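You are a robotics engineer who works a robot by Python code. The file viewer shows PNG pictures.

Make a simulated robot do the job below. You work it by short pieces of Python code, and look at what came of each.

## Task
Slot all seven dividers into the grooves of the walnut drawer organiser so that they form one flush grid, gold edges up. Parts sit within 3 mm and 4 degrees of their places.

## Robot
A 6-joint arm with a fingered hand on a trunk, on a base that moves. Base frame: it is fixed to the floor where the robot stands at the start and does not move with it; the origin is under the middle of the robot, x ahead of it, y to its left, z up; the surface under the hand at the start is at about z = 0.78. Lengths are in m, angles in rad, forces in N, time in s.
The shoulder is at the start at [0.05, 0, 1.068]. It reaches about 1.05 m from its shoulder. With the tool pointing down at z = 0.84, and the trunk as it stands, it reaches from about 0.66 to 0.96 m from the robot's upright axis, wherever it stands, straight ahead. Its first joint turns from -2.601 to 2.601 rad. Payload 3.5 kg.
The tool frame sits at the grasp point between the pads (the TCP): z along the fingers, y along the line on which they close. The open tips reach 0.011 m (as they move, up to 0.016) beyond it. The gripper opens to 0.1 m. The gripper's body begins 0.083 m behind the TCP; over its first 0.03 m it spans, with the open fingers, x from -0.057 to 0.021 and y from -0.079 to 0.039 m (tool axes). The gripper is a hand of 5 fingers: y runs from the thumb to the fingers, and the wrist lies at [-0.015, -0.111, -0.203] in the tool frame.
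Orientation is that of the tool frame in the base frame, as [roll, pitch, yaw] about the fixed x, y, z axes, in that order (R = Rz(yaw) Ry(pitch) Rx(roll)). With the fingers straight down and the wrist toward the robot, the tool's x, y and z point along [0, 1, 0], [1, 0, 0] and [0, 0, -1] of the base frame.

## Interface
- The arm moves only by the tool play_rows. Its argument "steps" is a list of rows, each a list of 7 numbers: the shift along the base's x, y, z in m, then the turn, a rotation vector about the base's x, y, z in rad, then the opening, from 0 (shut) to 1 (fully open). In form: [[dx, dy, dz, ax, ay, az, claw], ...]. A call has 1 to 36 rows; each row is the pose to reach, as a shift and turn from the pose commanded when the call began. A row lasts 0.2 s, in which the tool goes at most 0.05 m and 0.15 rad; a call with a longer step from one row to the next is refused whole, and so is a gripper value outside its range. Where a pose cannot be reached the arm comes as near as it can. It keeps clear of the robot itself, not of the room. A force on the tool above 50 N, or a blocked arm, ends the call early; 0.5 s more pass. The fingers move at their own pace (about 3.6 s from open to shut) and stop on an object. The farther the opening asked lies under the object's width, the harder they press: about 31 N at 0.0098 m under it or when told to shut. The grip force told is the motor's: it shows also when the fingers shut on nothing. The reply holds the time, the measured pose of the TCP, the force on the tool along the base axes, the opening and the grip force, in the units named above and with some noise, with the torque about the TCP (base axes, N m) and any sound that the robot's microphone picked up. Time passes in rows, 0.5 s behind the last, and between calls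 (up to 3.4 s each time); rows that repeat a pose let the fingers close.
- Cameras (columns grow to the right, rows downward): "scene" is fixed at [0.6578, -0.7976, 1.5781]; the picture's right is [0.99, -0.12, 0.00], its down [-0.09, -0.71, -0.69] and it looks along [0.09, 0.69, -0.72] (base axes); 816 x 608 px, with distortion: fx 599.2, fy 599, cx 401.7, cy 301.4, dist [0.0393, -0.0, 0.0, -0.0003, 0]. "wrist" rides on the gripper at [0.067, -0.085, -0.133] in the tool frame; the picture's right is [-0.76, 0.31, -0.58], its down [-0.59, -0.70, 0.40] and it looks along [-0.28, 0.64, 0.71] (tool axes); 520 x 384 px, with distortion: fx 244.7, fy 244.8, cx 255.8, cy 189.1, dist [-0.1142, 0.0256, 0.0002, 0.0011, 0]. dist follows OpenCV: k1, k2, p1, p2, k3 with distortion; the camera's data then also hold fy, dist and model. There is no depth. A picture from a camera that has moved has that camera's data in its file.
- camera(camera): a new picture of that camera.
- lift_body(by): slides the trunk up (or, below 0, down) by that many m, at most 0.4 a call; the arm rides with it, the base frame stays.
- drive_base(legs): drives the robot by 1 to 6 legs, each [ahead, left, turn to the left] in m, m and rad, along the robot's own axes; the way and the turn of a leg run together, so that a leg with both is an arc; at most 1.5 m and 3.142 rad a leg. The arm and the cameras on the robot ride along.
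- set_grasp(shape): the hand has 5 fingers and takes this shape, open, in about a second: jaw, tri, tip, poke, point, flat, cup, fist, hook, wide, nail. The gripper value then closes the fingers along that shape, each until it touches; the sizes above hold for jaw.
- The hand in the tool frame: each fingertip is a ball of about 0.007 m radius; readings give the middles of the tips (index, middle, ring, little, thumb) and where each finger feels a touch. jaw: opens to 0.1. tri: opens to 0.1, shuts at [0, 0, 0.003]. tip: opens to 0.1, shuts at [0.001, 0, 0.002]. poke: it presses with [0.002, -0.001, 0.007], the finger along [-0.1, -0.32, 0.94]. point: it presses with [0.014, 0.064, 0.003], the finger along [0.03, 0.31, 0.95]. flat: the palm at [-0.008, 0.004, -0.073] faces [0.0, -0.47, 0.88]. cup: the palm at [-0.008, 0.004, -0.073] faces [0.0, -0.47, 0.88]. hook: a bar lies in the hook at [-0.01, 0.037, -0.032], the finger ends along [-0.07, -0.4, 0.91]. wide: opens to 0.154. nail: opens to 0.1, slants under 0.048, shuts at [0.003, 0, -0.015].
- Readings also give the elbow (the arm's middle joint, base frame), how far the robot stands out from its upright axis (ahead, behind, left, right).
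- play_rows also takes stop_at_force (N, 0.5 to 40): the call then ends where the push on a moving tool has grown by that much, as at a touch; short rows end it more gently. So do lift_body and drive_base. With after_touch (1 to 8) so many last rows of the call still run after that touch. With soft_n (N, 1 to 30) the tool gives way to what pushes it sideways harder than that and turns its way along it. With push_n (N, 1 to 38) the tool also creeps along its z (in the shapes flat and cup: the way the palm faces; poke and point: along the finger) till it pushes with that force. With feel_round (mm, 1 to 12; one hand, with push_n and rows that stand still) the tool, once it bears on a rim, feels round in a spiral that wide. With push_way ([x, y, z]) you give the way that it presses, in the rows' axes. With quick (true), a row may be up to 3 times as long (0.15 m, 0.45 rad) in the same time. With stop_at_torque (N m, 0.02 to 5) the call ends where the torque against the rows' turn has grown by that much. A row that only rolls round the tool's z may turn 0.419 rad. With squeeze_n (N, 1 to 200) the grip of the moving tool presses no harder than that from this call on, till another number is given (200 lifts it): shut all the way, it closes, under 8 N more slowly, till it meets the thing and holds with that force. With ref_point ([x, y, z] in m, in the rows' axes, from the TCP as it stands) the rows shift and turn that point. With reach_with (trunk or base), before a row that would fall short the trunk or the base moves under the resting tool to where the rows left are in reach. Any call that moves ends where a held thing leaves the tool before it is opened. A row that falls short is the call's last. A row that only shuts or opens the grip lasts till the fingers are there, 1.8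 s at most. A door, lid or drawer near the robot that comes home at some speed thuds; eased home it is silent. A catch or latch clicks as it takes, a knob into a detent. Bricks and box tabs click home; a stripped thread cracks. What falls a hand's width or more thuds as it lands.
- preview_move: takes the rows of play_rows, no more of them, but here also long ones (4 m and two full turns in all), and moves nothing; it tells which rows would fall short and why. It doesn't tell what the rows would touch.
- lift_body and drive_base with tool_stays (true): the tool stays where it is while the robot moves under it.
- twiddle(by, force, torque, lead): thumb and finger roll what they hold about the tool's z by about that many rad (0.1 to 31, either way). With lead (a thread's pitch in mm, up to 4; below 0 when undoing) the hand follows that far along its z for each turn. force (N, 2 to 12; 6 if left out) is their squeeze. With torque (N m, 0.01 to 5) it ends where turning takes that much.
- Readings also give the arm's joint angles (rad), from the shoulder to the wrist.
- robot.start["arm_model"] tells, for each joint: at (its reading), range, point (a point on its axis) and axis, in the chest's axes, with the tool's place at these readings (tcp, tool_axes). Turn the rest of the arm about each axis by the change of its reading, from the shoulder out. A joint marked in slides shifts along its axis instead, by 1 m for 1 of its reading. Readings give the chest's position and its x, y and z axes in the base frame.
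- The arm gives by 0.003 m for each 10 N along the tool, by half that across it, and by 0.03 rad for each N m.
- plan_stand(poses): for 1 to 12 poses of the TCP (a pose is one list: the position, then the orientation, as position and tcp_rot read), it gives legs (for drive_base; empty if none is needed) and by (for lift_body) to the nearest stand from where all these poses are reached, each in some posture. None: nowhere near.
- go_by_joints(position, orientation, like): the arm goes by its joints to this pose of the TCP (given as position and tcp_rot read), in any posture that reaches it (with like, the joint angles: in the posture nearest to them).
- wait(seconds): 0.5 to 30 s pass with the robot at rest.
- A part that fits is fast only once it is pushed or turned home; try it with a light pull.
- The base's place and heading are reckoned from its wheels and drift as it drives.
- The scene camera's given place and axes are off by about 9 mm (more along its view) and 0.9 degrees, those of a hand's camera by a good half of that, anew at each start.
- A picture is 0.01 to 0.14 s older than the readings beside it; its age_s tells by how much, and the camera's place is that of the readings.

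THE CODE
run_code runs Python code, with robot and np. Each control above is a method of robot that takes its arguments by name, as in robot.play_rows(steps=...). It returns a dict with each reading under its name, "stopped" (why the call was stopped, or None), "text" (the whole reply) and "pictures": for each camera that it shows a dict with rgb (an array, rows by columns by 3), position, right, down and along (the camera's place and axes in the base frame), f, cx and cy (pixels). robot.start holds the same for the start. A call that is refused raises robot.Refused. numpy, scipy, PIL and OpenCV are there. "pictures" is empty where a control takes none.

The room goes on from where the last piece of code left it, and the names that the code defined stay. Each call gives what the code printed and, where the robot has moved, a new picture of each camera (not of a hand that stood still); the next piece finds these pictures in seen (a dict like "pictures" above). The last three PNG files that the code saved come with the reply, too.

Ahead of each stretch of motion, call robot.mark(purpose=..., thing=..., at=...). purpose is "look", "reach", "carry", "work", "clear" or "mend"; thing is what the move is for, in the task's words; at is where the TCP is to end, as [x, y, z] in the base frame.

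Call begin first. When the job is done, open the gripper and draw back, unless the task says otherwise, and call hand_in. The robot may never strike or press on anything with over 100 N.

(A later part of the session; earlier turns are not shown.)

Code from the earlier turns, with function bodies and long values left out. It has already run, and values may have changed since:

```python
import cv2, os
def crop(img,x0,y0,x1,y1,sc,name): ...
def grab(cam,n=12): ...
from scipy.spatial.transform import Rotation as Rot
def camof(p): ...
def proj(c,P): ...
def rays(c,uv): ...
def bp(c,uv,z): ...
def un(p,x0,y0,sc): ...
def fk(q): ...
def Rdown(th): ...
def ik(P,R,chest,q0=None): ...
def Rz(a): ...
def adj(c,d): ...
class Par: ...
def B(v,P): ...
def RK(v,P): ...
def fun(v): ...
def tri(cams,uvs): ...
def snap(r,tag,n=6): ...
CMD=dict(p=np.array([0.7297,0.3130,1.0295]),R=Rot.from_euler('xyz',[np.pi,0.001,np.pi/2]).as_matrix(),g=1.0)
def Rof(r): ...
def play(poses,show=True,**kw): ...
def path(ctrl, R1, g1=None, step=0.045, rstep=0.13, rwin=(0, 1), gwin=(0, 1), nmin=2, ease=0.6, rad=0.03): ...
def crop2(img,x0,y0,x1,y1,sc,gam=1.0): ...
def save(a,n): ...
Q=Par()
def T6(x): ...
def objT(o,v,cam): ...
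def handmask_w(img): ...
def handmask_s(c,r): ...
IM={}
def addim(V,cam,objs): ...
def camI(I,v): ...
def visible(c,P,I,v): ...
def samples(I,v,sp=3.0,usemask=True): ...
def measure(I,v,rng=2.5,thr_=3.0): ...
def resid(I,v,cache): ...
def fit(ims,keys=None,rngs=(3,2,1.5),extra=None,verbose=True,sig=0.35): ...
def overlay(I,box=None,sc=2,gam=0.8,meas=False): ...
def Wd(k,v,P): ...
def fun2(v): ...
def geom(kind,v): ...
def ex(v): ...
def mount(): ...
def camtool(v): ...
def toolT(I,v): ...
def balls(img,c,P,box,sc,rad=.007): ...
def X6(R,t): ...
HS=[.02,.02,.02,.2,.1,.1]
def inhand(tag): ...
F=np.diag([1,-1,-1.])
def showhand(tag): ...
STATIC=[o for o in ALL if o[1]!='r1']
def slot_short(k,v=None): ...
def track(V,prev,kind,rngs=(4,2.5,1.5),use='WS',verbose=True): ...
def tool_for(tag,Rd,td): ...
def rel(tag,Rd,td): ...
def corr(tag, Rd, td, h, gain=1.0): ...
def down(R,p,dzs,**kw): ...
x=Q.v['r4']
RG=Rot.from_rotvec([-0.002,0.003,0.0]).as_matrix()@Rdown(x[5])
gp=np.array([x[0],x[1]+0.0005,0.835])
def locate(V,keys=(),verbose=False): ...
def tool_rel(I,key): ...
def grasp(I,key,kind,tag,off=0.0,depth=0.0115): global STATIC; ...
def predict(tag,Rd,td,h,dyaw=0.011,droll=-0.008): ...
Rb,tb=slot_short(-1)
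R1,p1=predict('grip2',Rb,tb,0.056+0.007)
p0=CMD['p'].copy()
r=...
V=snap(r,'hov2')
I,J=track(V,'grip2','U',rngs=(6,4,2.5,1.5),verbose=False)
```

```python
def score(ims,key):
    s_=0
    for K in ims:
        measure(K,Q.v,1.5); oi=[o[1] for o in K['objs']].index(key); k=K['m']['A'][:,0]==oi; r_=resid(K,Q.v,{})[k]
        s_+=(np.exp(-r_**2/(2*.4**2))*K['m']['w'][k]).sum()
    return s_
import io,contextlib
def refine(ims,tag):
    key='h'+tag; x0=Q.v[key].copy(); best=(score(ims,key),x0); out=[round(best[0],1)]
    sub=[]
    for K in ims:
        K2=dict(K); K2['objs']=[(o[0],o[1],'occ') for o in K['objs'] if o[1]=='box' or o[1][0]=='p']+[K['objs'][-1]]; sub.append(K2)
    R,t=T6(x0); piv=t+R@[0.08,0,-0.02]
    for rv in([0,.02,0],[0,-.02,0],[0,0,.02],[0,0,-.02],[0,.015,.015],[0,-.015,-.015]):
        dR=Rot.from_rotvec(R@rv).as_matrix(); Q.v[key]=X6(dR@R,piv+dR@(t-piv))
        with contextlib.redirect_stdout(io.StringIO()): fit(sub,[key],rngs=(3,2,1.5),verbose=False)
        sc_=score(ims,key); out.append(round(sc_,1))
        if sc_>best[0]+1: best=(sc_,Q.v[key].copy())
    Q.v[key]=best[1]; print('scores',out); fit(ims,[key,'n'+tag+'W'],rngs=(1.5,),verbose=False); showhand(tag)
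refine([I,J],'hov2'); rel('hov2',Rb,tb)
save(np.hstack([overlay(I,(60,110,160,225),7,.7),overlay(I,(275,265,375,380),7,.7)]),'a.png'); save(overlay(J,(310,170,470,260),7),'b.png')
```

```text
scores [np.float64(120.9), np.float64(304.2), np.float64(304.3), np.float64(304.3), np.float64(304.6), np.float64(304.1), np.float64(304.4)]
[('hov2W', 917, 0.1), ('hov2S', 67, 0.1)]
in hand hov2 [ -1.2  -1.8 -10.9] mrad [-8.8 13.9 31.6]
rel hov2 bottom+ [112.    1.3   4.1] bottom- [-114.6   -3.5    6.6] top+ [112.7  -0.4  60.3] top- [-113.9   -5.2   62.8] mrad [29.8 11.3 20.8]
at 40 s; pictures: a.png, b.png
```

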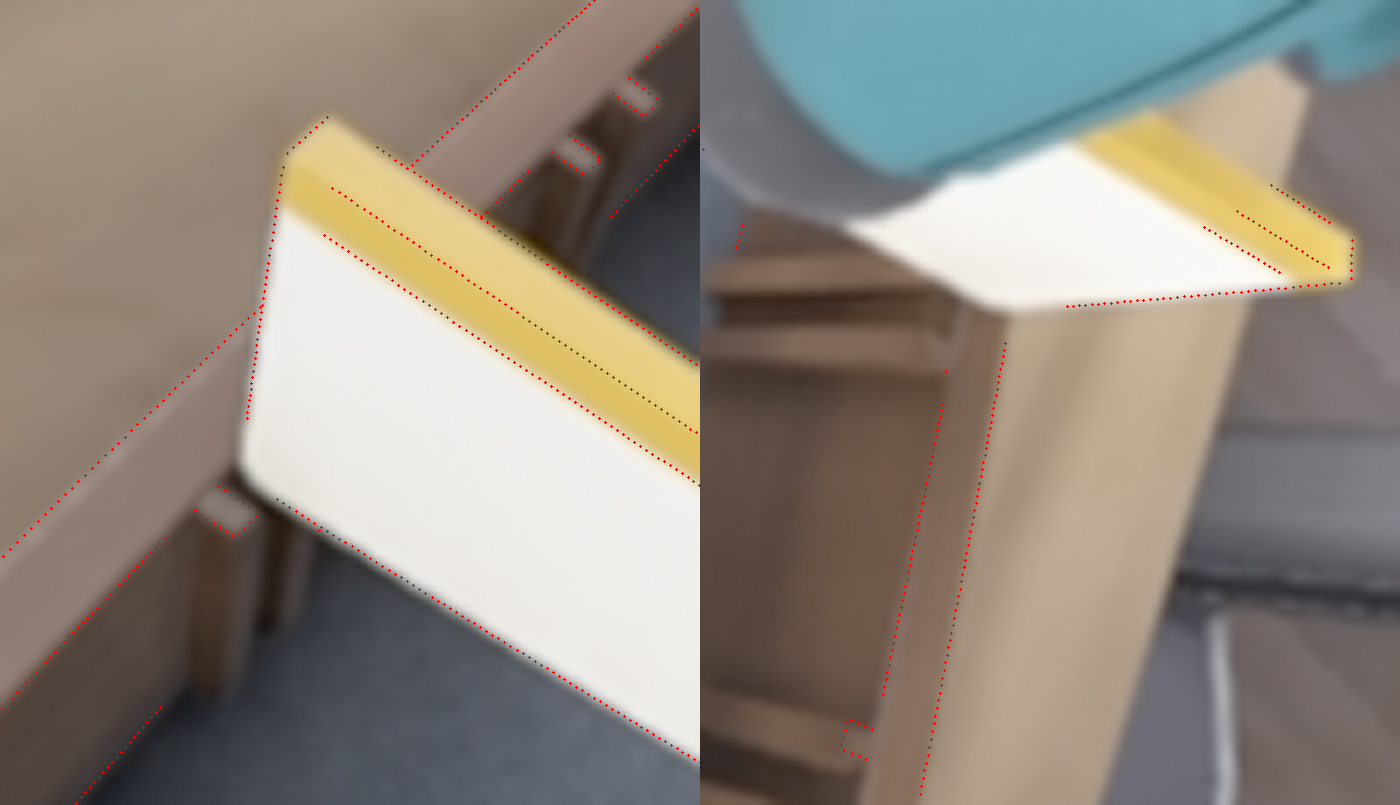

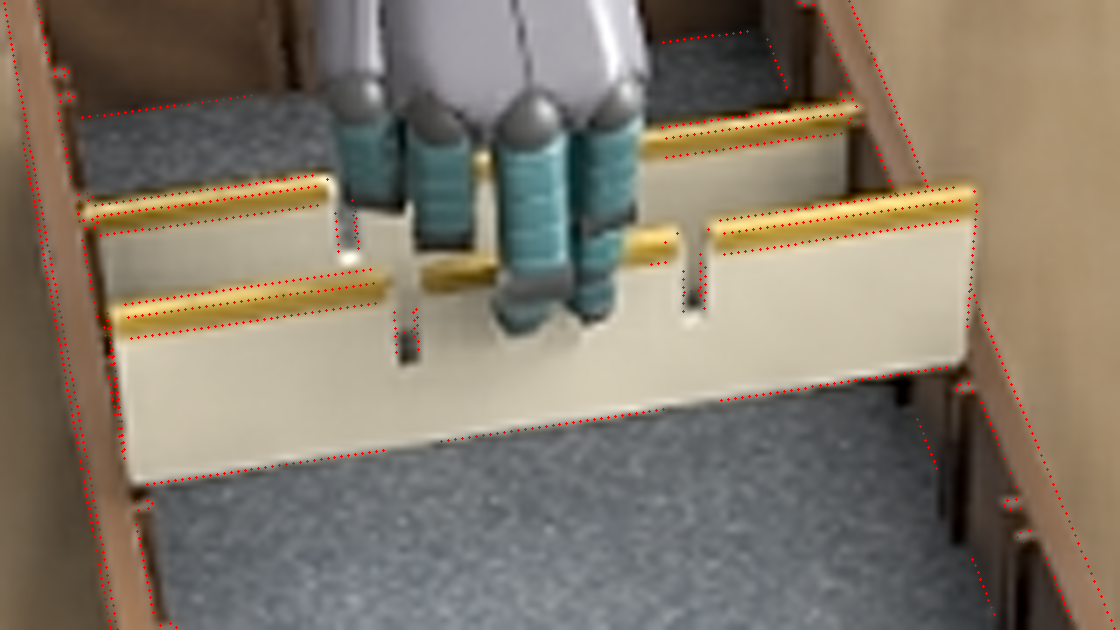

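```python
def relv(tag,Rd,td):
    R,t=T6(Q.v['h'+tag]); l=Q.v['dd'][1 if IM[tag+'W']['objs'][-1][0]=='L' else 0]; H=Q.v['dd'][3]
    return (np.array([[l,0,-H],[-l,0,-H],[l,0,0],[-l,0,0]])@R.T+t-td)@Rd
def see(r,tag,prev,kind):
    V=snap(r,tag)
    with contextlib.redirect_stdout(io.StringIO()): I,J=track(V,prev,kind,rngs=(5,3,1.5),verbose=False)
    refine([I,J],tag); rel(tag,Rb,tb); return I,J,relv(tag,Rb,tb)
def lined(P): return np.abs(P[:2,1]).max()<0.0017 and abs(P[:2,0].mean())<0.0013
R1,p1=corr('hov2',Rb,tb,0.056+0.003)
r=play(path([p1],R1,nmin=2)); I,J,P=see(r,'hov2b','hov2','U')
if lined(P):
    R1,p1=corr('hov2b',Rb,tb,0.0575,gain=0.7)
    r=down(R1,p1,[0,.003,.006,.010,.014,.018,.022],stop_at_force=5); I,J,P=see(r,'in2','hov2b','U')
save(overlay(I,None,2),'a.png')
```

```text
time_s: 40.9 | position: [0.7364, 0.0809, 0.8947] | tcp_rot: [-3.129, -0.011, 0.055] | ft_force: [0.9, 0.7, -0.9] | torque: [0.0, 0.0, -0.03] | finger_gap: 0.0 | gripper_force: 31.3 | fingertips: [[0.0092, 0.0046, 0.0021], [-0.0092, 0.0046, 0.0033], [-0.0229, -0.0202, -0.0556], [-0.0328, -0.0167, -0.0632], [-0.0011, -0.0081, 0.0019]] | touch: [[0.0073, 0.0012, 0.002], [-0.0084, 0.0009, 0.003], -, -, [-0.0011, -0.0042, 0.002]]
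   meas-cmd [ 0.9  0.3  0.   1.  -0.5  4.4]
scores [np.float64(300.2), np.float64(299.8), np.float64(300.1), np.float64(300.1), np.float64(300.1), np.float64(299.8), np.float64(299.9)]
[('hov2bW', 890, 0.1), ('hov2bS', 68, 0.1)]
in hand hov2b [ -1.1  -1.9 -10.9] mrad [-9.9 15.  25. ]
rel hov2b bottom+ [114.5   0.8   2.8] bottom- [-112.2    0.6    3.2] top+ [114.6   0.6  59. ] top- [-112.1    0.5   59.4] mrad [2.5 1.9 0.7]
time_s: 42.7 | position: [0.7349, 0.0789, 0.8709] | tcp_rot: [-3.129, -0.011, 0.055] | ft_force: [-0.7, 0.2, 0.1] | torque: [0.0, 0.01, 0.01] | finger_gap: 0.0 | gripper_force: 30.6 | fingertips: [[0.0092, 0.0046, 0.0021], [-0.0091, 0.0057, 0.0028], [-0.0229, -0.0202, -0.0556], [-0.0328, -0.0167, -0.0632], [-0.0011, -0.0081, 0.0019]] | touch: [[0.0079, 0.0013, 0.0017], [-0.0088, 0.0013, 0.0026], -, -, [-0.0013, -0.0035, 0.0016]]
   meas-cmd [ 0.2 -1.2 -0.1  2.6  1.   4.9]
scores [np.float64(300.7), np.float64(300.3), np.float64(300.6), np.float64(300.5), np.float64(300.6), np.float64(300.6), np.float64(300.7)]
[('in2W', 848, 0.1), ('in2S', 64, 0.1)]
in hand in2 [ -1.1  -1.9 -10.9] mrad [-10.8  15.1  24.5]
rel in2 bottom+ [112.9   0.3 -20.3] bottom- [-113.7    0.3  -19.6] top+ [113.1   0.1  35.9] top- [-113.6    0.2   36.6] mrad [ 1.9  2.9 -0. ]
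at 43 s; pictures: scene, wrist, a.png
```

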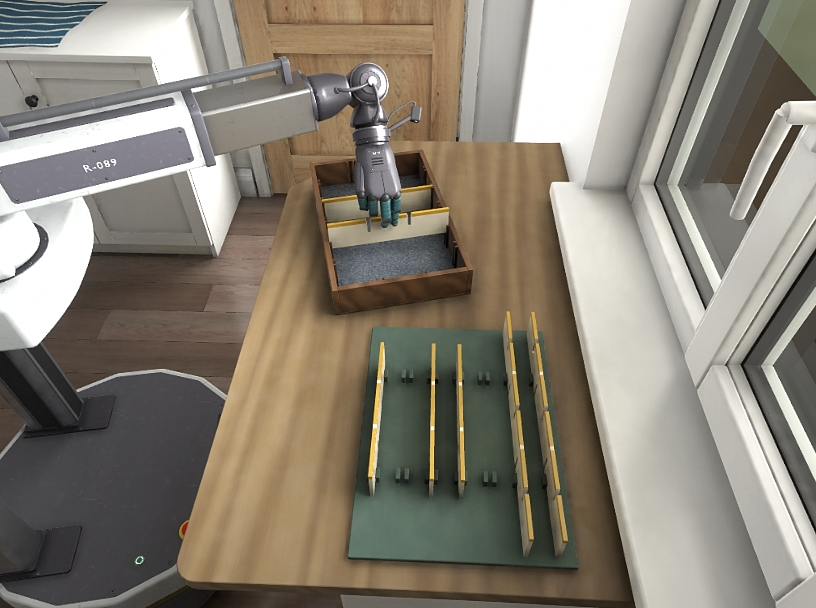

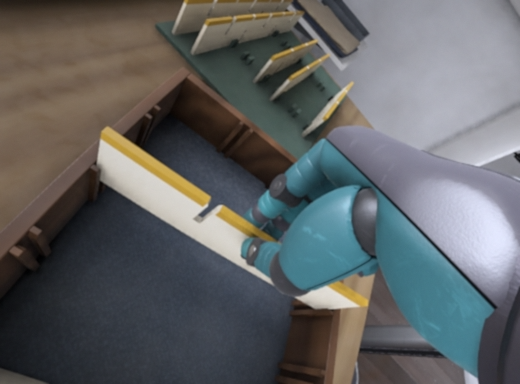

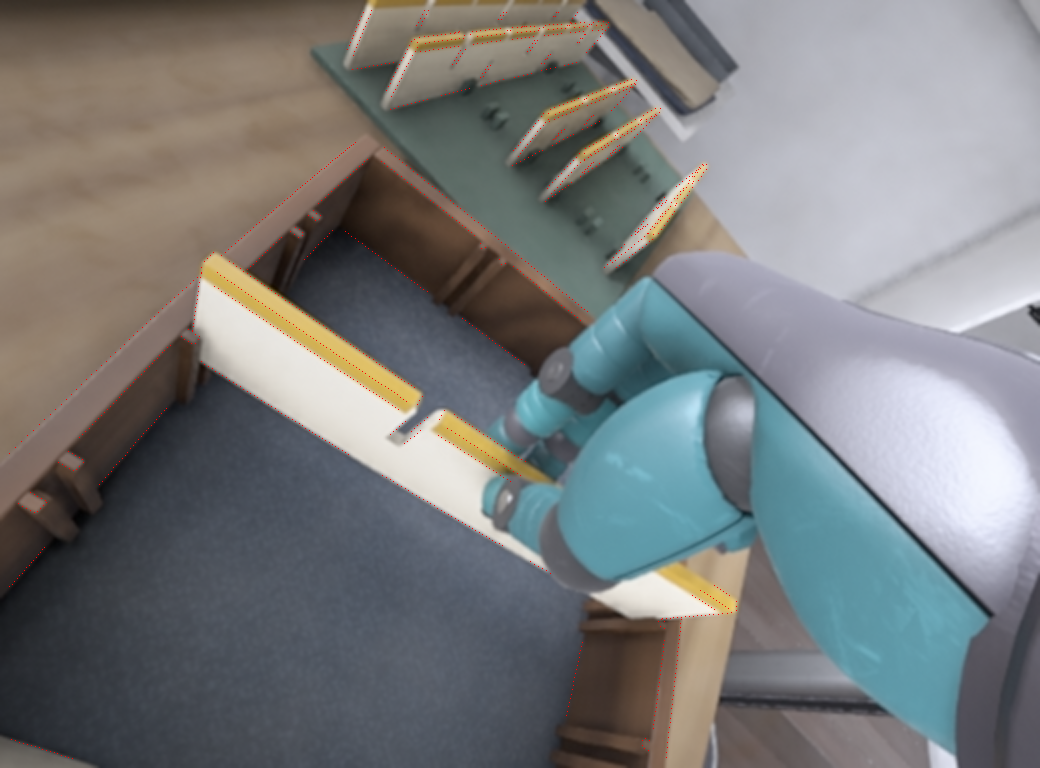

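```python
def seat(tag,newtag,kind,force=7):
    R1,p1=corr(tag,Rb,tb,0.0,gain=0.5); h=CMD['p'][2]-p1[2]
    dz=[-d for d in np.arange(h-0.005,0.007,-0.005)]+[-.005,-.002,0.0,0.001,0.0017]
    r=down(R1,p1,dz,stop_at_force=force); return (r,)+see(r,newtag,tag,kind)
r,I,J,P=seat('in2','seat2','U')
assert np.abs(P[2:,2]).max()<0.0015
def release_and_go(name,seattag,kind,pkey,nextkey,nextname,tag,off=0.0):
    robot.mark(purpose="clear",thing=name,at=list(CMD['p']+[0,0,0.04]))
    r=play([(CMD['p'],CMD['R'],0.22)])
    Q.add(pkey,Q.v['h'+seattag],HS); STATIC.append((kind,pkey))
    x=Q.v[nextkey]; RG=Rot.from_rotvec([0.0,0.002,-0.006]).as_matrix()@Rdown(x[5]); gp=Wd(nextkey,Q.v,[off,0,-0.011])+[0,0.0006,0]
    robot.mark(purpose="reach",thing=nextname,at=list(gp))
    r=play(path([CMD['p']+[0,0,0.06],gp+[0,0,0.07],gp+[0,0,0.035]],RG,rwin=(0.08,0.92)))
    V=snap(r,tag); I,J=locate(V); tool_rel(I,nextkey); return I,J
I,J=release_and_go("second short divider (slots up)",'seat2','U','p2','r5',"first long divider",'over6',off=0.020)
save(overlay(J,(300,140,480,320),5),'a.png')
```

```text
time_s: 45.1 | position: [0.7352, 0.08, 0.8361] | tcp_rot: [-3.129, -0.013, 0.055] | ft_force: [-0.8, -1.2, 4.5] | torque: [0.0, 0.02, -0.02] | finger_gap: 0.0 | gripper_force: 31.3 | fingertips: [[0.0092, 0.0046, 0.0021], [-0.0091, 0.0057, 0.0028], [-0.0229, -0.0202, -0.0556], [-0.0328, -0.0167, -0.0632], [-0.0011, -0.0081, 0.0019]] | touch: [[0.008, 0.0013, 0.0023], [-0.0101, 0.0008, 0.0035], -, -, [-0.0012, -0.0046, 0.0025]]
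   meas-cmd [ 0.4 -0.   3.   3.6  0.5  4.9]
scores [np.float64(287.7), np.float64(287.8), np.float64(287.7), np.float64(288.1), np.float64(287.7), np.float64(287.7), np.float64(287.8)]
[('seat2W', 789, 0.1), ('seat2S', 61, 0.1)]
in hand seat2 [ -1.2  -2.2 -11.4] mrad [-15.7  11.   21.1]
rel seat2 bottom+ [113.2  -0.  -55.3] bottom- [-113.4    0.8  -55.8] top+ [113.1   0.2   0.9] top- [-113.5    1.     0.4] mrad [-3.3 -2.1 -3.6]
time_s: 47.2 | position: [0.7356, 0.0797, 0.8361] | tcp_rot: [-3.129, -0.011, 0.055] | ft_force: [0.4, -0.5, 0.1] | mean force: [-0.31, 0.06, 0.62] | torque: [-0.02, 0.01, 0.04] | finger_gap: 0.0219 | gripper_force: 0.1 | fingertips: [[0.0092, 0.0171, 0.0046], [-0.0095, 0.0179, 0.0041], [-0.0221, -0.0172, -0.0412], [-0.0343, -0.0153, -0.051], [-0.0009, -0.0191, 0.0024]]
   meas-cmd [ 0.8 -0.3  3.   3.5  2.5  4.9]
time_s: 52.3 | position: [0.8771, -0.3119, 0.8703] | tcp_rot: [-3.138, -0.002, 1.393] | ft_force: [-0.7, 0.3, -0.4] | torque: [0.0, 0.0, 0.03] | finger_gap: 0.0218 | gripper_force: 0.0 | fingertips: [[0.0092, 0.0171, 0.0046], [-0.0086, 0.0175, 0.0036], [-0.0219, -0.0171, -0.0398], [-0.033, -0.016, -0.0491], [0.001, -0.0203, 0.0021]]
   meas-cmd [ 1.7  0.1  0.4  2.6  1.2 -0.2]
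[('over6W', 738, 0.01)]
tool in r5 [20.9 -1.7 22.9] [ 4.7 -1.8 -5.1]
at 52 s; pictures: scene, wrist, a.png
```

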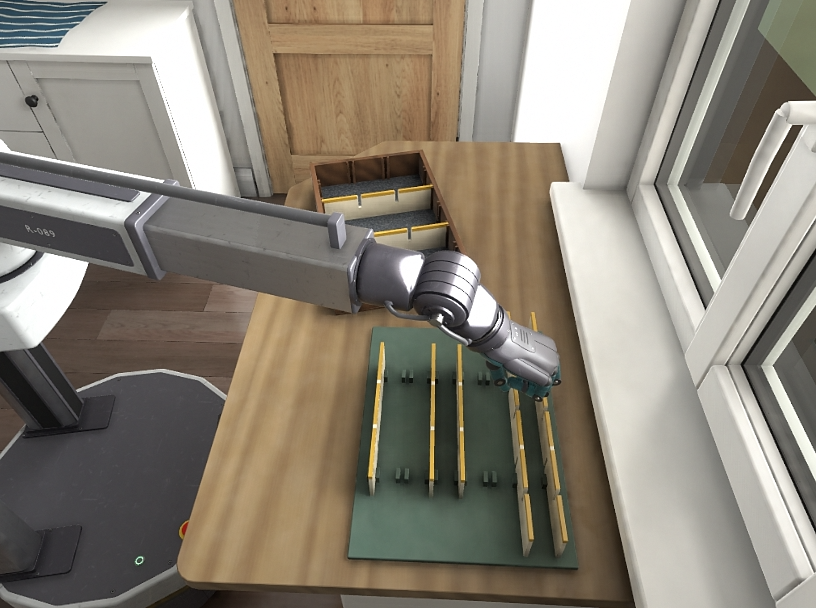

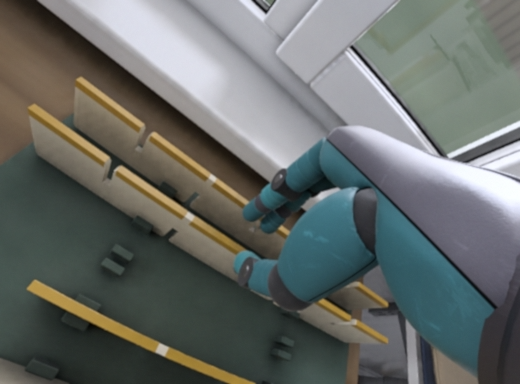

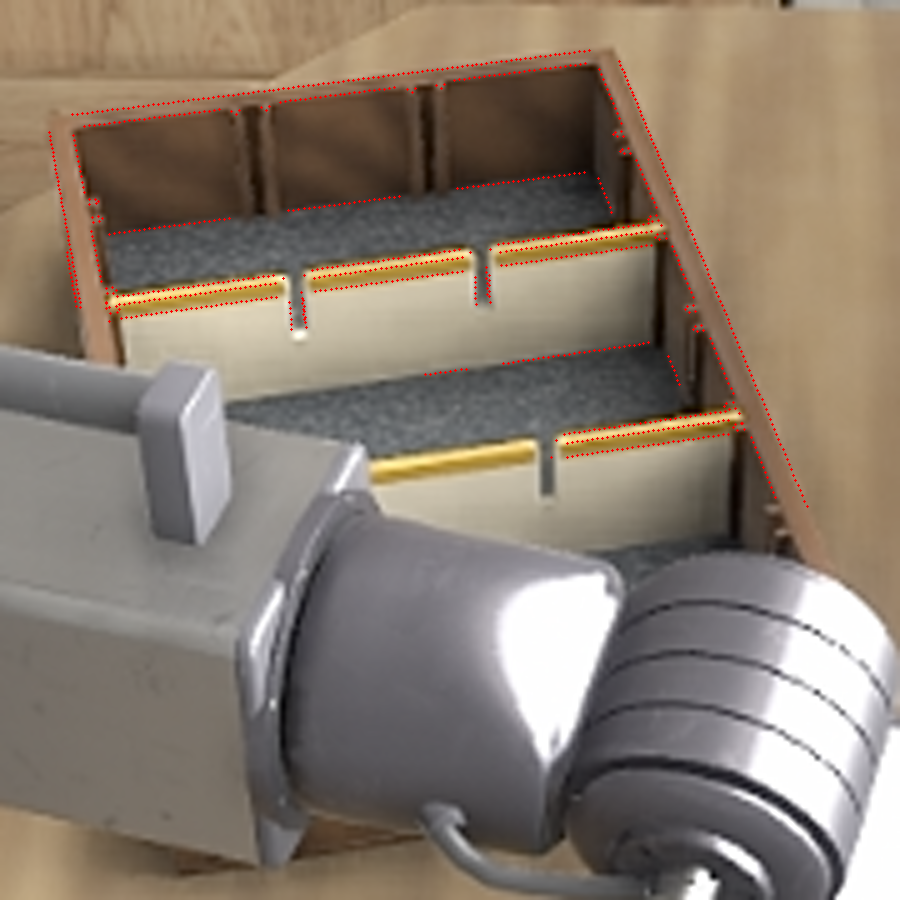

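```python
r=grasp(I,'r5','L','grip3',off=0.020,depth=0.013)
assert r['gripper_force']>20 and sum(t is not None and t!='-' for t in r['touch'])>=3, r['touch']
def slot_long(sgn):
    R,t=T6(Q.v['box']); return R@Rz(np.pi/2),t+R@[sgn*Q.v['gd'][0],0,0]
Rb,tb=slot_long(1)
robot.mark(purpose="carry",thing="first long divider",at=list(tb+Rb@[0.02,0,-0.012]))
r=play(path([CMD['p']+[0,0,0.08]],CMD['R'],step=0.025,ease=0.4))
I,J,P=see(r,'lift3','grip3','L')
save(overlay(I,None,2),'a.png')
```

```text
time_s: 54.7 | position: [0.8744, -0.3135, 0.8338] | tcp_rot: [-3.138, -0.002, 1.393] | ft_force: [1.3, 1.1, 0.1] | mean force: [0.31, -0.09, 0.03] | torque: [-0.01, 0.03, 0.05] | finger_gap: 0.002 | gripper_force: 31.1 | fingertips: [[0.0072, 0.0055, 0.0021], [-0.0087, 0.0054, 0.0038], [-0.0228, -0.017, -0.0424], [-0.0334, -0.0161, -0.0507], [-0.0002, -0.008, 0.0017]] | touch: [[0.0069, 0.0014, 0.0023], [-0.0094, 0.0021, 0.0041], -, -, [-0.0004, -0.0039, 0.0018]]
   meas-cmd [ 0.6 -0.9 -0.2  2.6  1.2 -0.2]
[('grip3W', 750, 0.1)]
in hand grip3 [-20.2  -2.1 -13.5] mrad [-46.1   0.    4.4]
time_s: 56.1 | position: [0.8742, -0.3133, 0.9146] | tcp_rot: [-3.138, -0.002, 1.393] | ft_force: [0.5, -0.4, -2.3] | torque: [0.01, 0.01, 0.03] | finger_gap: 0.0 | gripper_force: 31.1 | fingertips: [[0.0079, 0.0045, 0.0018], [-0.0087, 0.0054, 0.0038], [-0.0223, -0.0205, -0.0538], [-0.0327, -0.017, -0.0616], [0.0, -0.0087, 0.0017]] | touch: [[0.0083, 0.0012, 0.002], [-0.0088, 0.0003, 0.0037], -, -, [0.0003, -0.004, 0.0014]]
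   meas-cmd [ 0.4 -0.7  0.6  2.6  1.2 -0.2]
scores [np.float64(490.5), np.float64(492.0), np.float64(491.9), np.float64(492.6), np.float64(491.6), np.float64(492.4), np.float64(491.8)]
[('lift3W', 593, 0.1), ('lift3S', 91, 0.1)]
in hand lift3 [-19.9  -1.4 -13.5] mrad [ 1.9 -5.7  0.2]
rel lift3 bottom+ [-302.9 -111.4   25.7] bottom- [-661.1  -17.    24.1] top+ [-303.1 -111.3   81.9] top- [-661.3  -17.    80.3] mrad [  -0.    -4.4 -257.6]
at 56 s; pictures: scene, wrist, a.png
```

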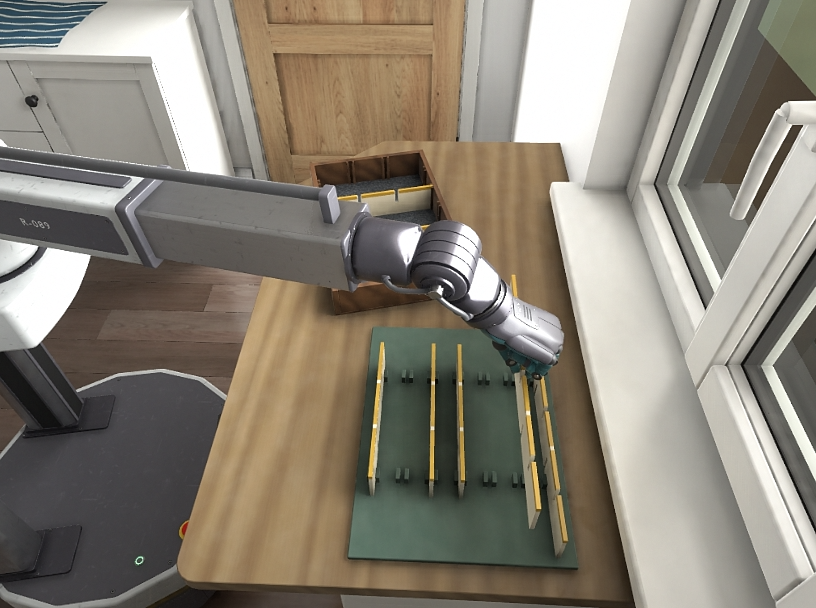

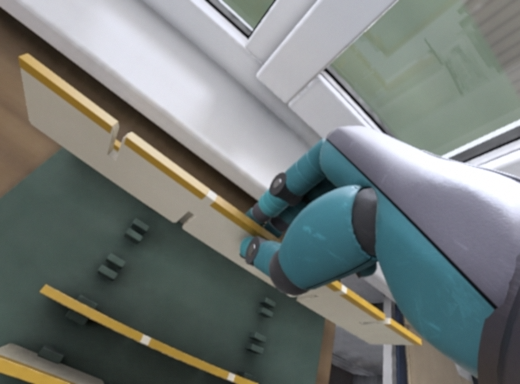

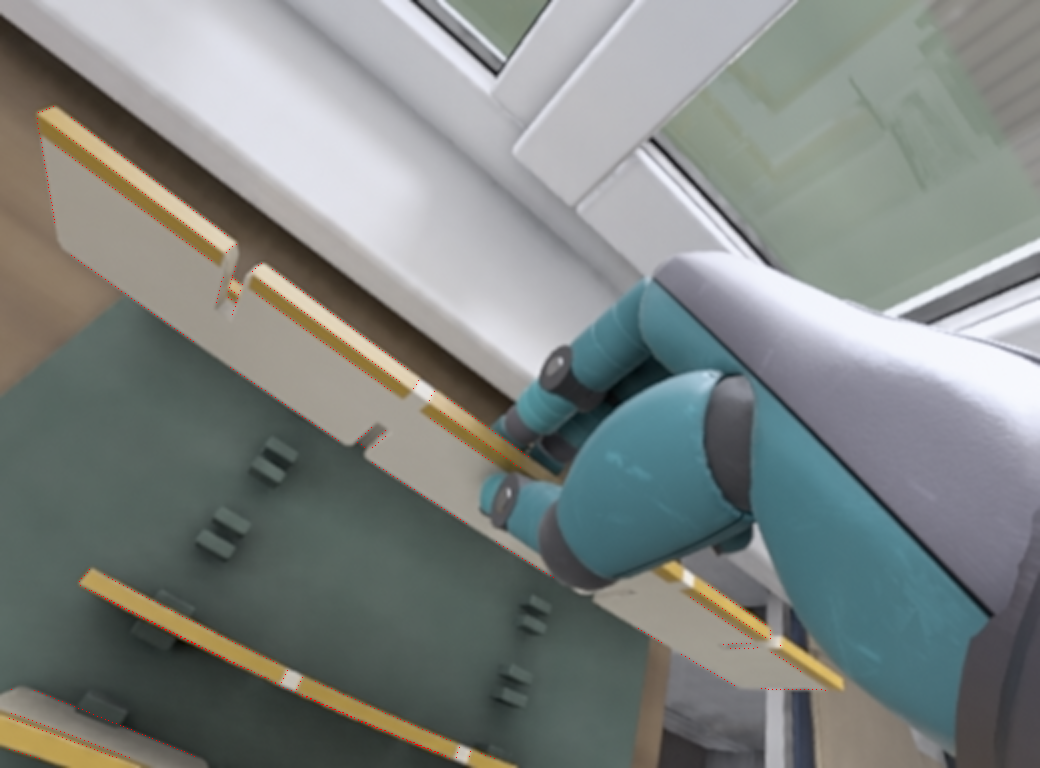

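```python
def handmask_w(img):
    hsv=cv2.cvtColor(img,cv2.COLOR_RGB2HSV).astype(int)
    m=((hsv[...,0]>84)&(hsv[...,0]<104)&(hsv[...,1]>105)&(hsv[...,2]>30)).astype(np.uint8); m[:,:195]=0; m[:120]=0
    m=cv2.morphologyEx(m,cv2.MORPH_OPEN,np.ones((3,3)))
    cv2.fillPoly(m,[np.array([[322,135],[345,122],[400,135],[520,172],[520,384],[478,384],[422,337],[395,302],[376,258],[300,292],[280,290],[270,265],[330,190]])],1)
    m2=cv2.morphologyEx(m,cv2.MORPH_CLOSE,cv2.getStructuringElement(cv2.MORPH_ELLIPSE,(31,31))); m[:,:350]=m2[:,:350]
    return cv2.dilate(m,cv2.getStructuringElement(cv2.MORPH_ELLIPSE,(11,11)))
R1,p1=tool_for('lift3',Rb,tb+[0,0,0.056+0.011])
r=play(path([p1+[0,0,0.018],p1],R1,rwin=(0,0.9)))
I,J,P=see(r,'hov3','lift3','L')
save(overlay(I,None,2),'a.png'); save(overlay(J,(300,110,480,320),5),'b.png')
```

```text
time_s: 60.7 | position: [0.766, 0.1612, 0.9002] | tcp_rot: [-3.14, 0.007, 1.65] | ft_force: [0.3, 0.4, -1.0] | torque: [-0.01, 0.02, 0.02] | finger_gap: 0.0 | gripper_force: 31.4 | fingertips: [[0.0079, 0.0045, 0.0018], [-0.0089, 0.0052, 0.004], [-0.0233, -0.0186, -0.0552], [-0.0318, -0.017, -0.0626], [-0.0014, -0.0083, 0.0027]] | touch: [[0.0087, 0.001, 0.0017], [-0.0092, 0.0013, 0.004], -, -, [0.0, -0.0031, 0.0023]]
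   meas-cmd [-1.1 -2.9  1.5 -1.5  3.3 -1. ]
scores [np.float64(449.5), np.float64(449.4), np.float64(449.5), np.float64(449.7), np.float64(448.6), np.float64(449.4), np.float64(449.7)]
[('hov3W', 949, 0.1), ('hov3S', 40, 0.1)]
in hand hov3 [-20.2  -1.3 -13.6] mrad [ 2.2 -6.7  8.9]
rel hov3 bottom+ [183.3   1.8   9.6] bottom- [-187.1   -0.9   10. ] top+ [183.4   1.8  65.8] top- [-187.    -0.9   66.2] mrad [0.6 1.1 7.4]
at 61 s; pictures: scene, wrist, a.png, b.png
```

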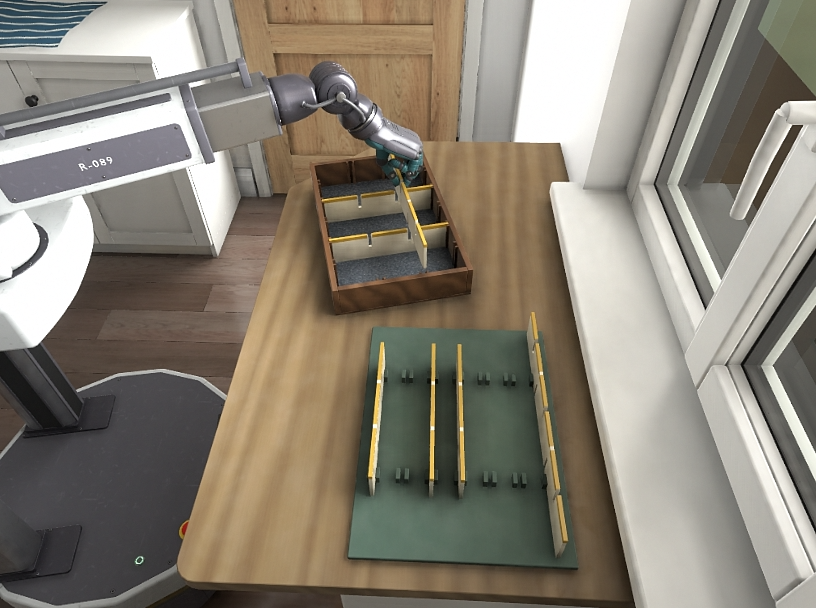

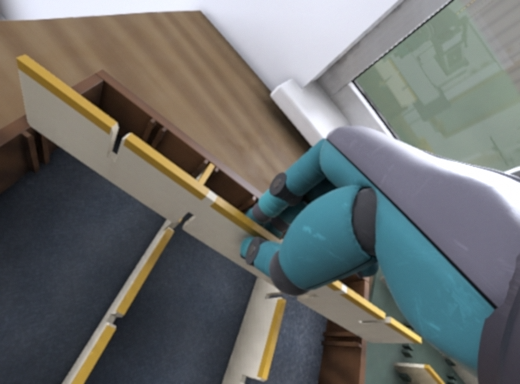

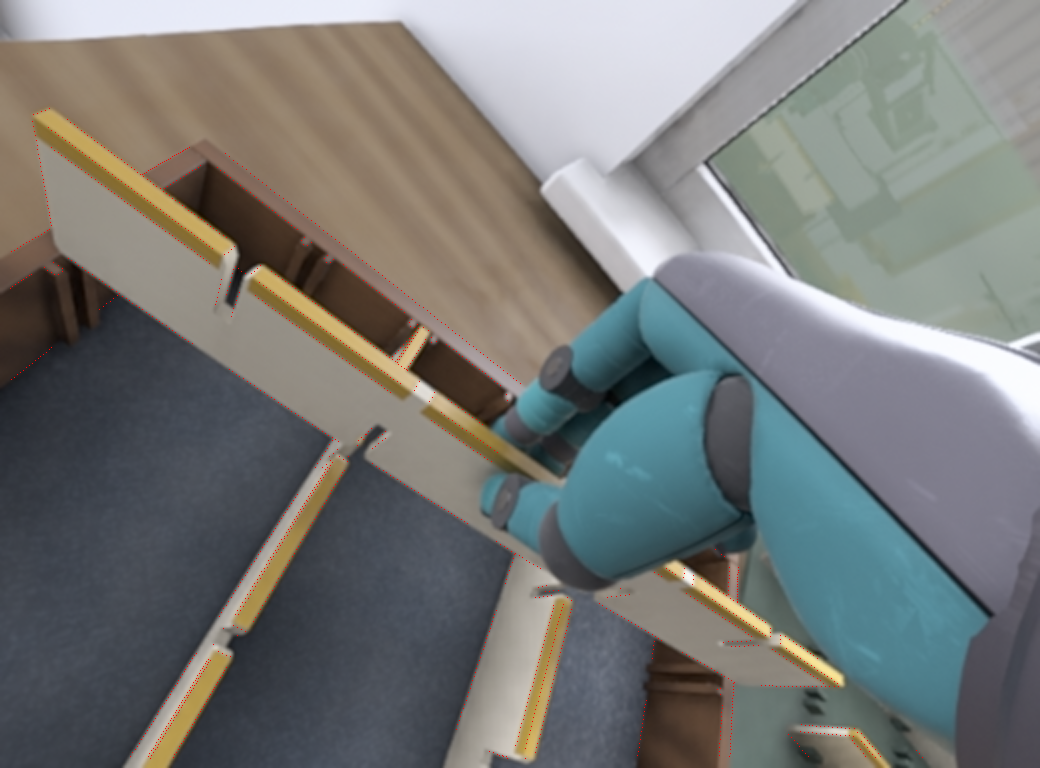

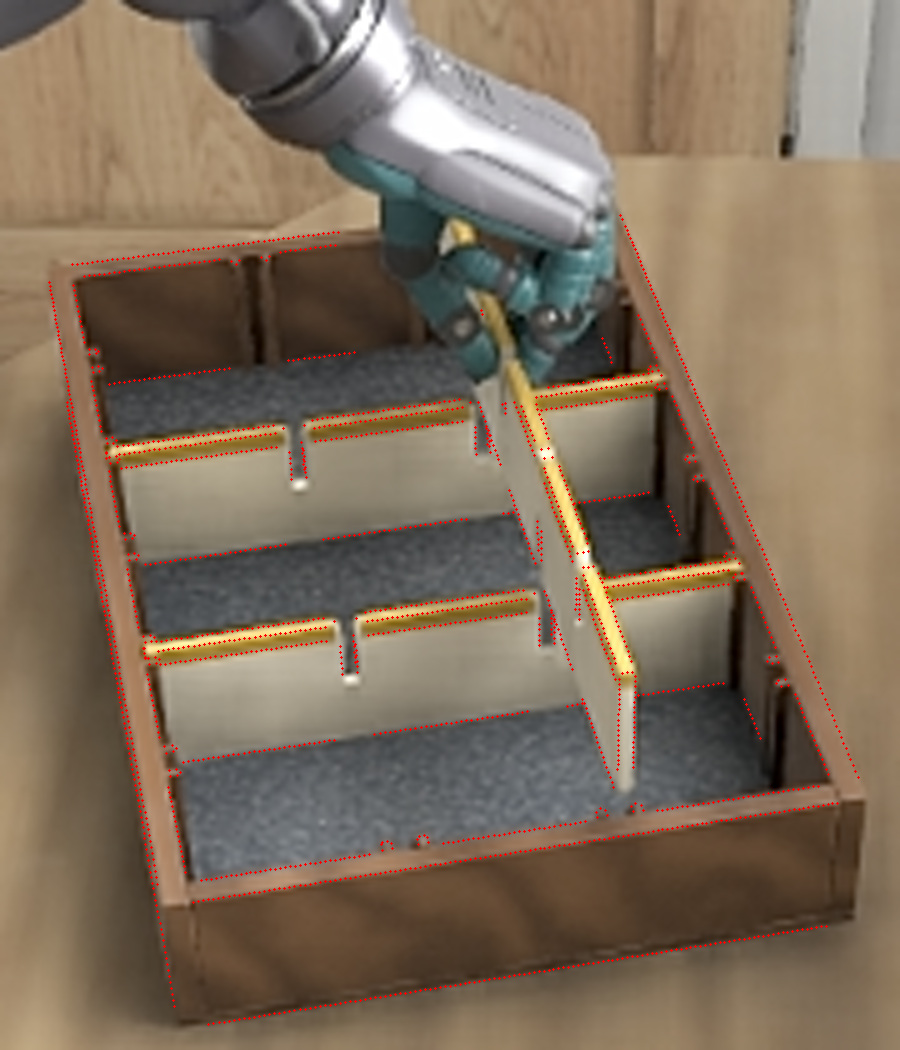

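```python
R1,p1=corr('hov3',Rb,tb,0.056+0.004)
r=play(path([p1],R1,nmin=2)); I,J,P=see(r,'hov3b','hov3','L')
if lined(P):
    R1,p1=corr('hov3b',Rb,tb,0.058,gain=0.7)
    r=down(R1,p1,[0,.003,.006,.010,.014,.018,.022],stop_at_force=5); I,J,P=see(r,'in3','hov3b','L')
save(overlay(I,None,2),'a.png')
```

```text
time_s: 61.4 | position: [0.7683, 0.165, 0.8905] | tcp_rot: [-3.14, 0.007, 1.65] | ft_force: [-0.8, -0.3, -0.4] | torque: [0.0, -0.01, 0.02] | finger_gap: 0.0 | gripper_force: 30.9 | fingertips: [[0.0079, 0.0045, 0.0018], [-0.0089, 0.0052, 0.004], [-0.0233, -0.0186, -0.0552], [-0.0318, -0.017, -0.0626], [-0.0014, -0.0083, 0.0027]] | touch: [[0.0077, 0.002, 0.0024], [-0.0084, 0.0004, 0.0038], -, -, [0.0003, -0.0033, 0.0021]]
   meas-cmd [ 0.8 -1.  -2.2 -2.6  3.9  6.3]
scores [np.float64(452.0), np.float64(452.6), np.float64(452.4), np.float64(451.3), np.float64(452.3), np.float64(452.2), np.float64(452.4)]
[('hov3bW', 956, 0.1), ('hov3bS', 44, 0.1)]
in hand hov3b [-20.2  -1.3 -13.6] mrad [ 2.4 -7.8  9.3]
rel hov3b bottom+ [186.    1.3   2.9] bottom- [-184.4   -1.8    3.2] top+ [186.1   1.2  59.1] top- [-184.4   -1.9   59.4] mrad [1.6 0.8 8.3]
at 61 s; pictures: scene, wrist, a.png
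```

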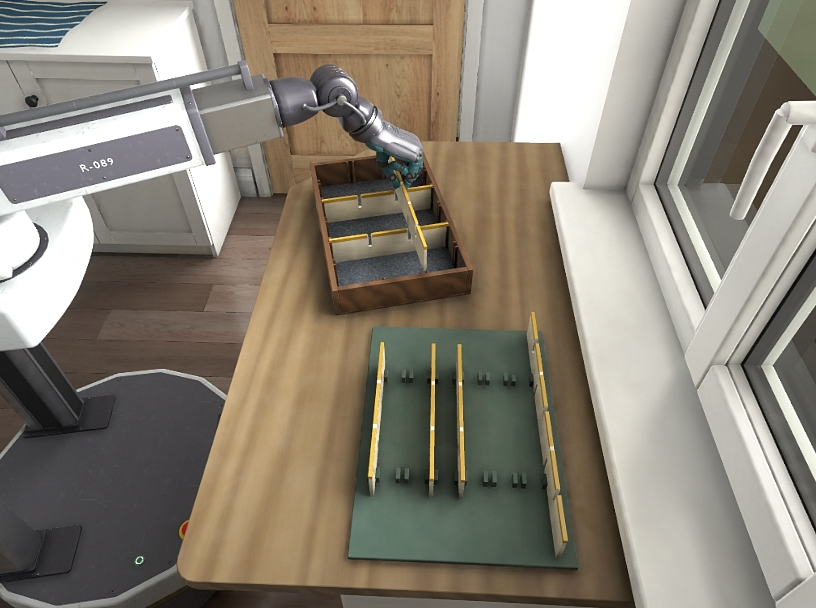

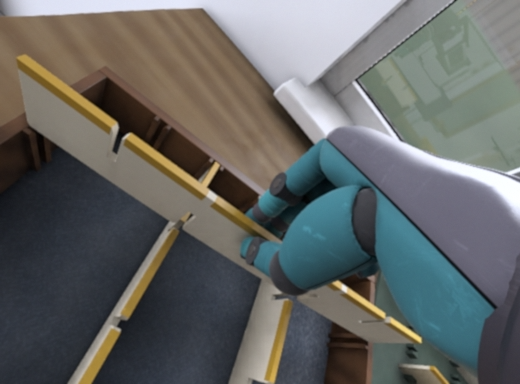

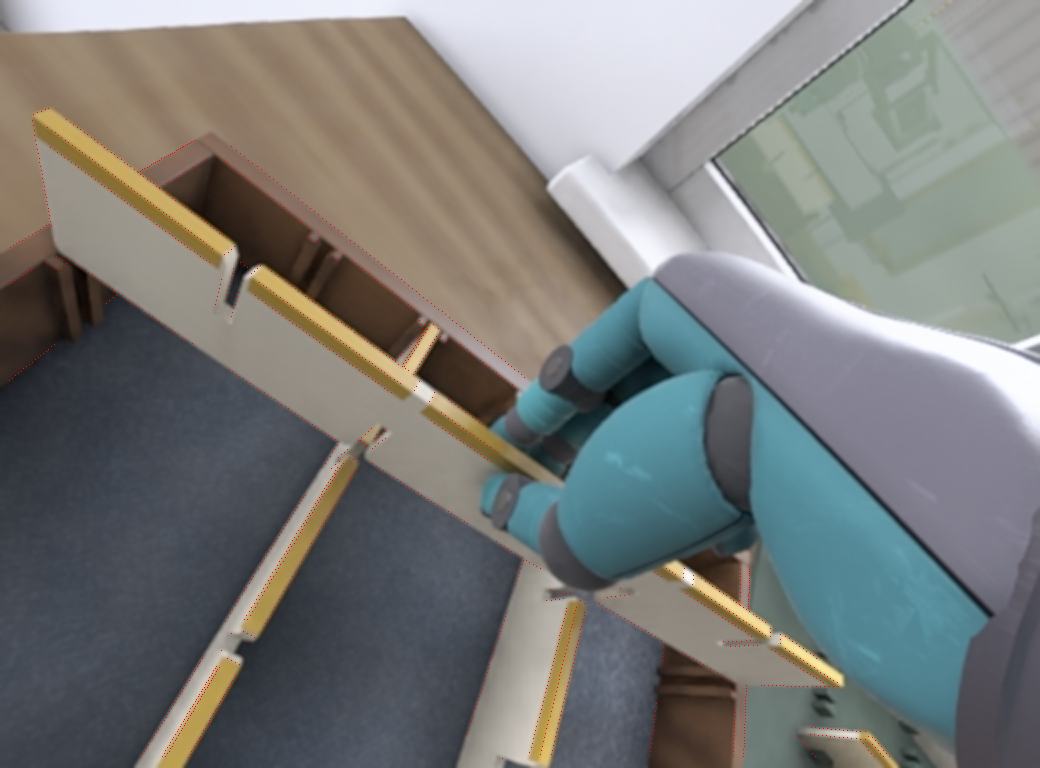

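```python
R1,p1=corr('hov3b',Rb,tb,0.056+0.002,gain=0.9)
r=play([(p1,R1,0.0)]); I,J,P=see(r,'hov3c','hov3b','L')
if lined(P):
    R1,p1=corr('hov3c',Rb,tb,0.057,gain=0.5)
    r=down(R1,p1,[0,.003,.006,.010,.014,.018,.022],stop_at_force=5); I,J,P=see(r,'in3','hov3c','L')
save(overlay(I,None,2),'a.png')
```

```text
time_s: 62.1 | position: [0.7666, 0.163, 0.8917] | tcp_rot: [3.135, 0.008, 1.639] | ft_force: [0.1, 0.1, 0.0] | torque: [0.0, -0.03, 0.02] | finger_gap: 0.0 | gripper_force: 31.0 | fingertips: [[0.0079, 0.0045, 0.0018], [-0.0089, 0.0052, 0.004], [-0.0233, -0.0186, -0.0552], [-0.0318, -0.017, -0.0626], [-0.0014, -0.0083, 0.0027]] | touch: [[0.0082, 0.0005, 0.0027], [-0.0091, 0.0006, 0.0038], -, -, [0.0006, -0.0036, 0.0021]]
   meas-cmd [-0.8 -2.2  0.3 -3.9 -2.9  2.8]
scores [np.float64(445.7), np.float64(445.9), np.float64(446.4), np.float64(448.2), np.float64(445.8), np.float64(445.8), np.float64(446.2)]
[('hov3cW', 959, 0.1), ('hov3cS', 42, 0.1)]
in hand hov3c [-20.2  -1.4 -13.6] mrad [ 2.2 -7.6  9.3]
rel hov3c bottom+ [184.9   0.    2.1] bottom- [-185.5    0.3    3.1] top+ [185.1   0.5  58.3] top- [-185.3    0.8   59.3] mrad [-7.5  2.9 -0.8]
time_s: 64.0 | position: [0.7675, 0.1644, 0.8679] | tcp_rot: [-3.141, 0.001, 1.639] | ft_force: [0.1, 0.3, -0.1] | torque: [0.02, 0.0, -0.04] | finger_gap: 0.0 | gripper_force: 31.6 | fingertips: [[0.009, 0.0051, 0.0014], [-0.0089, 0.0052, 0.004], [-0.0233, -0.0186, -0.0552], [-0.0318, -0.017, -0.0626], [-0.0014, -0.0083, 0.0027]] | touch: [[0.0088, 0.0011, 0.0015], [-0.009, 0.0017, 0.0042], -, -, [-0.0008, -0.0041, 0.0015]]
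   meas-cmd [-0.1 -0.9  0.2  1.5  0.8  2.4]
scores [np.float64(439.3), np.float64(438.8), np.float64(439.1), np.float64(424.3), np.float64(439.2), np.float64(439.4), np.float64(439.0)]
[('in3W', 971, 0.1), ('in3S', 41, 0.1)]
in hand in3 [-20.   -1.5 -13.7] mrad [ 0.4  6.6 13.5]
rel in3 bottom+ [185.1   0.2 -22.3] bottom- [-185.3   -0.7  -19.4] top+ [185.5   0.3  33.9] top- [-184.9   -0.6   36.8] mrad [-2.5  7.9  2.5]
at 64 s; pictures: scene, wrist, a.png
```

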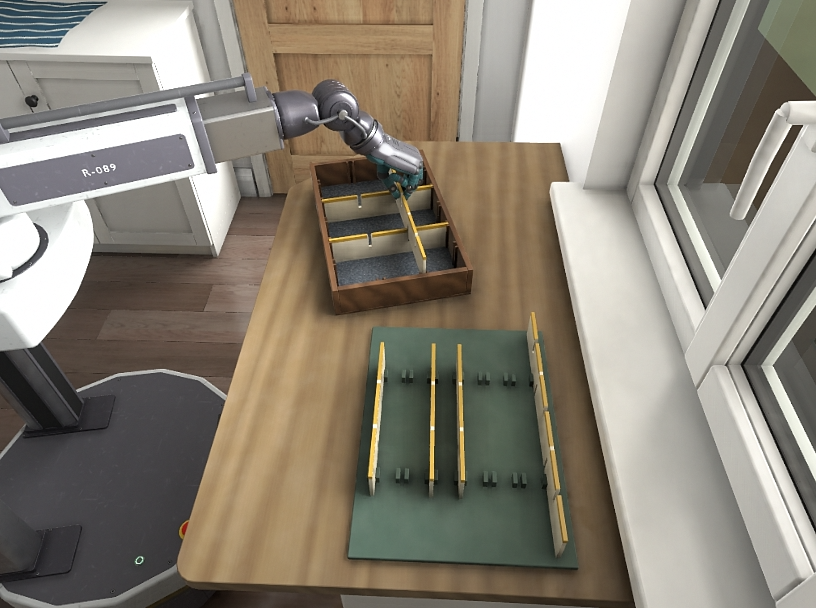

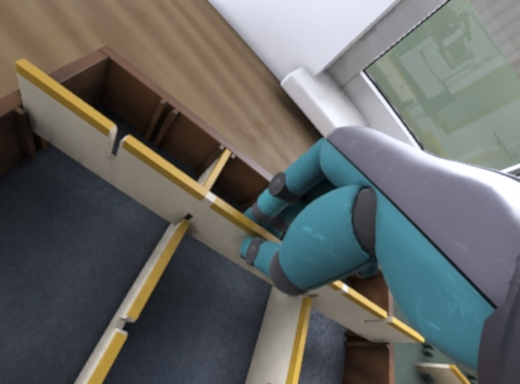

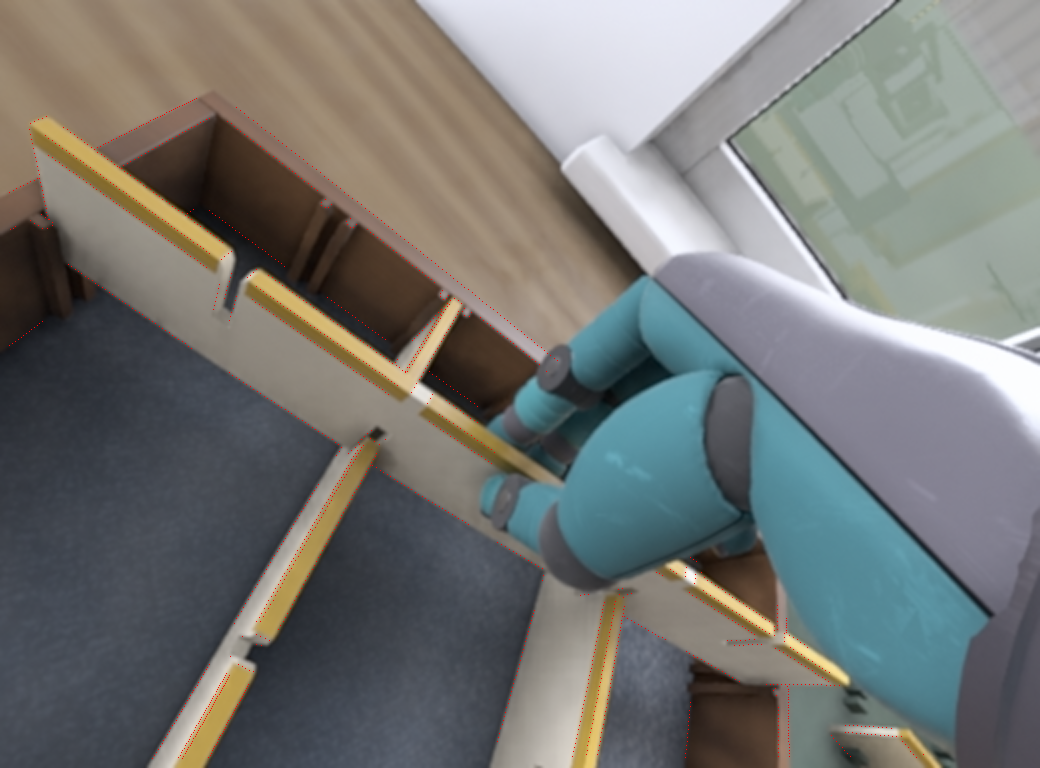

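```python
r,I,J,P=seat('in3','seat3','L')
save(overlay(I,None,2),'a.png')
```

```text
time_s: 66.3 | position: [0.7684, 0.1638, 0.8343] | tcp_rot: [3.14, 0.001, 1.639] | ft_force: [0.5, 0.2, 1.8] | torque: [0.05, -0.01, -0.03] | finger_gap: 0.0 | gripper_force: 31.3 | fingertips: [[0.0084, 0.005, 0.0013], [-0.0089, 0.0052, 0.004], [-0.0233, -0.0186, -0.0552], [-0.0318, -0.017, -0.0626], [-0.001, -0.0091, 0.0023]] | touch: [[0.0078, 0.0016, 0.0029], [-0.0089, 0.0012, 0.004], -, -, [-0.0012, -0.0035, 0.0018]]
   meas-cmd [ 0.8 -1.4  3.5 -2.1 -2.9  3.7]
scores [np.float64(422.0), np.float64(421.9), np.float64(421.5), np.float64(421.5), np.float64(421.7), np.float64(422.1), np.float64(421.8)]
[('seat3W', 1117, 0.1), ('seat3S', 28, 0.1)]
in hand seat3 [-20.5  -2.  -13.7] mrad [-12.5  -1.1  13.3]
rel seat3 bottom+ [184.9  -0.1 -55.7] bottom- [-185.6   -0.9  -56.3] top+ [184.8   0.9   0.5] top- [-185.7    0.1   -0.1] mrad [-17.7  -1.5   2.2]
at 66 s; pictures: scene, wrist, a.png
```

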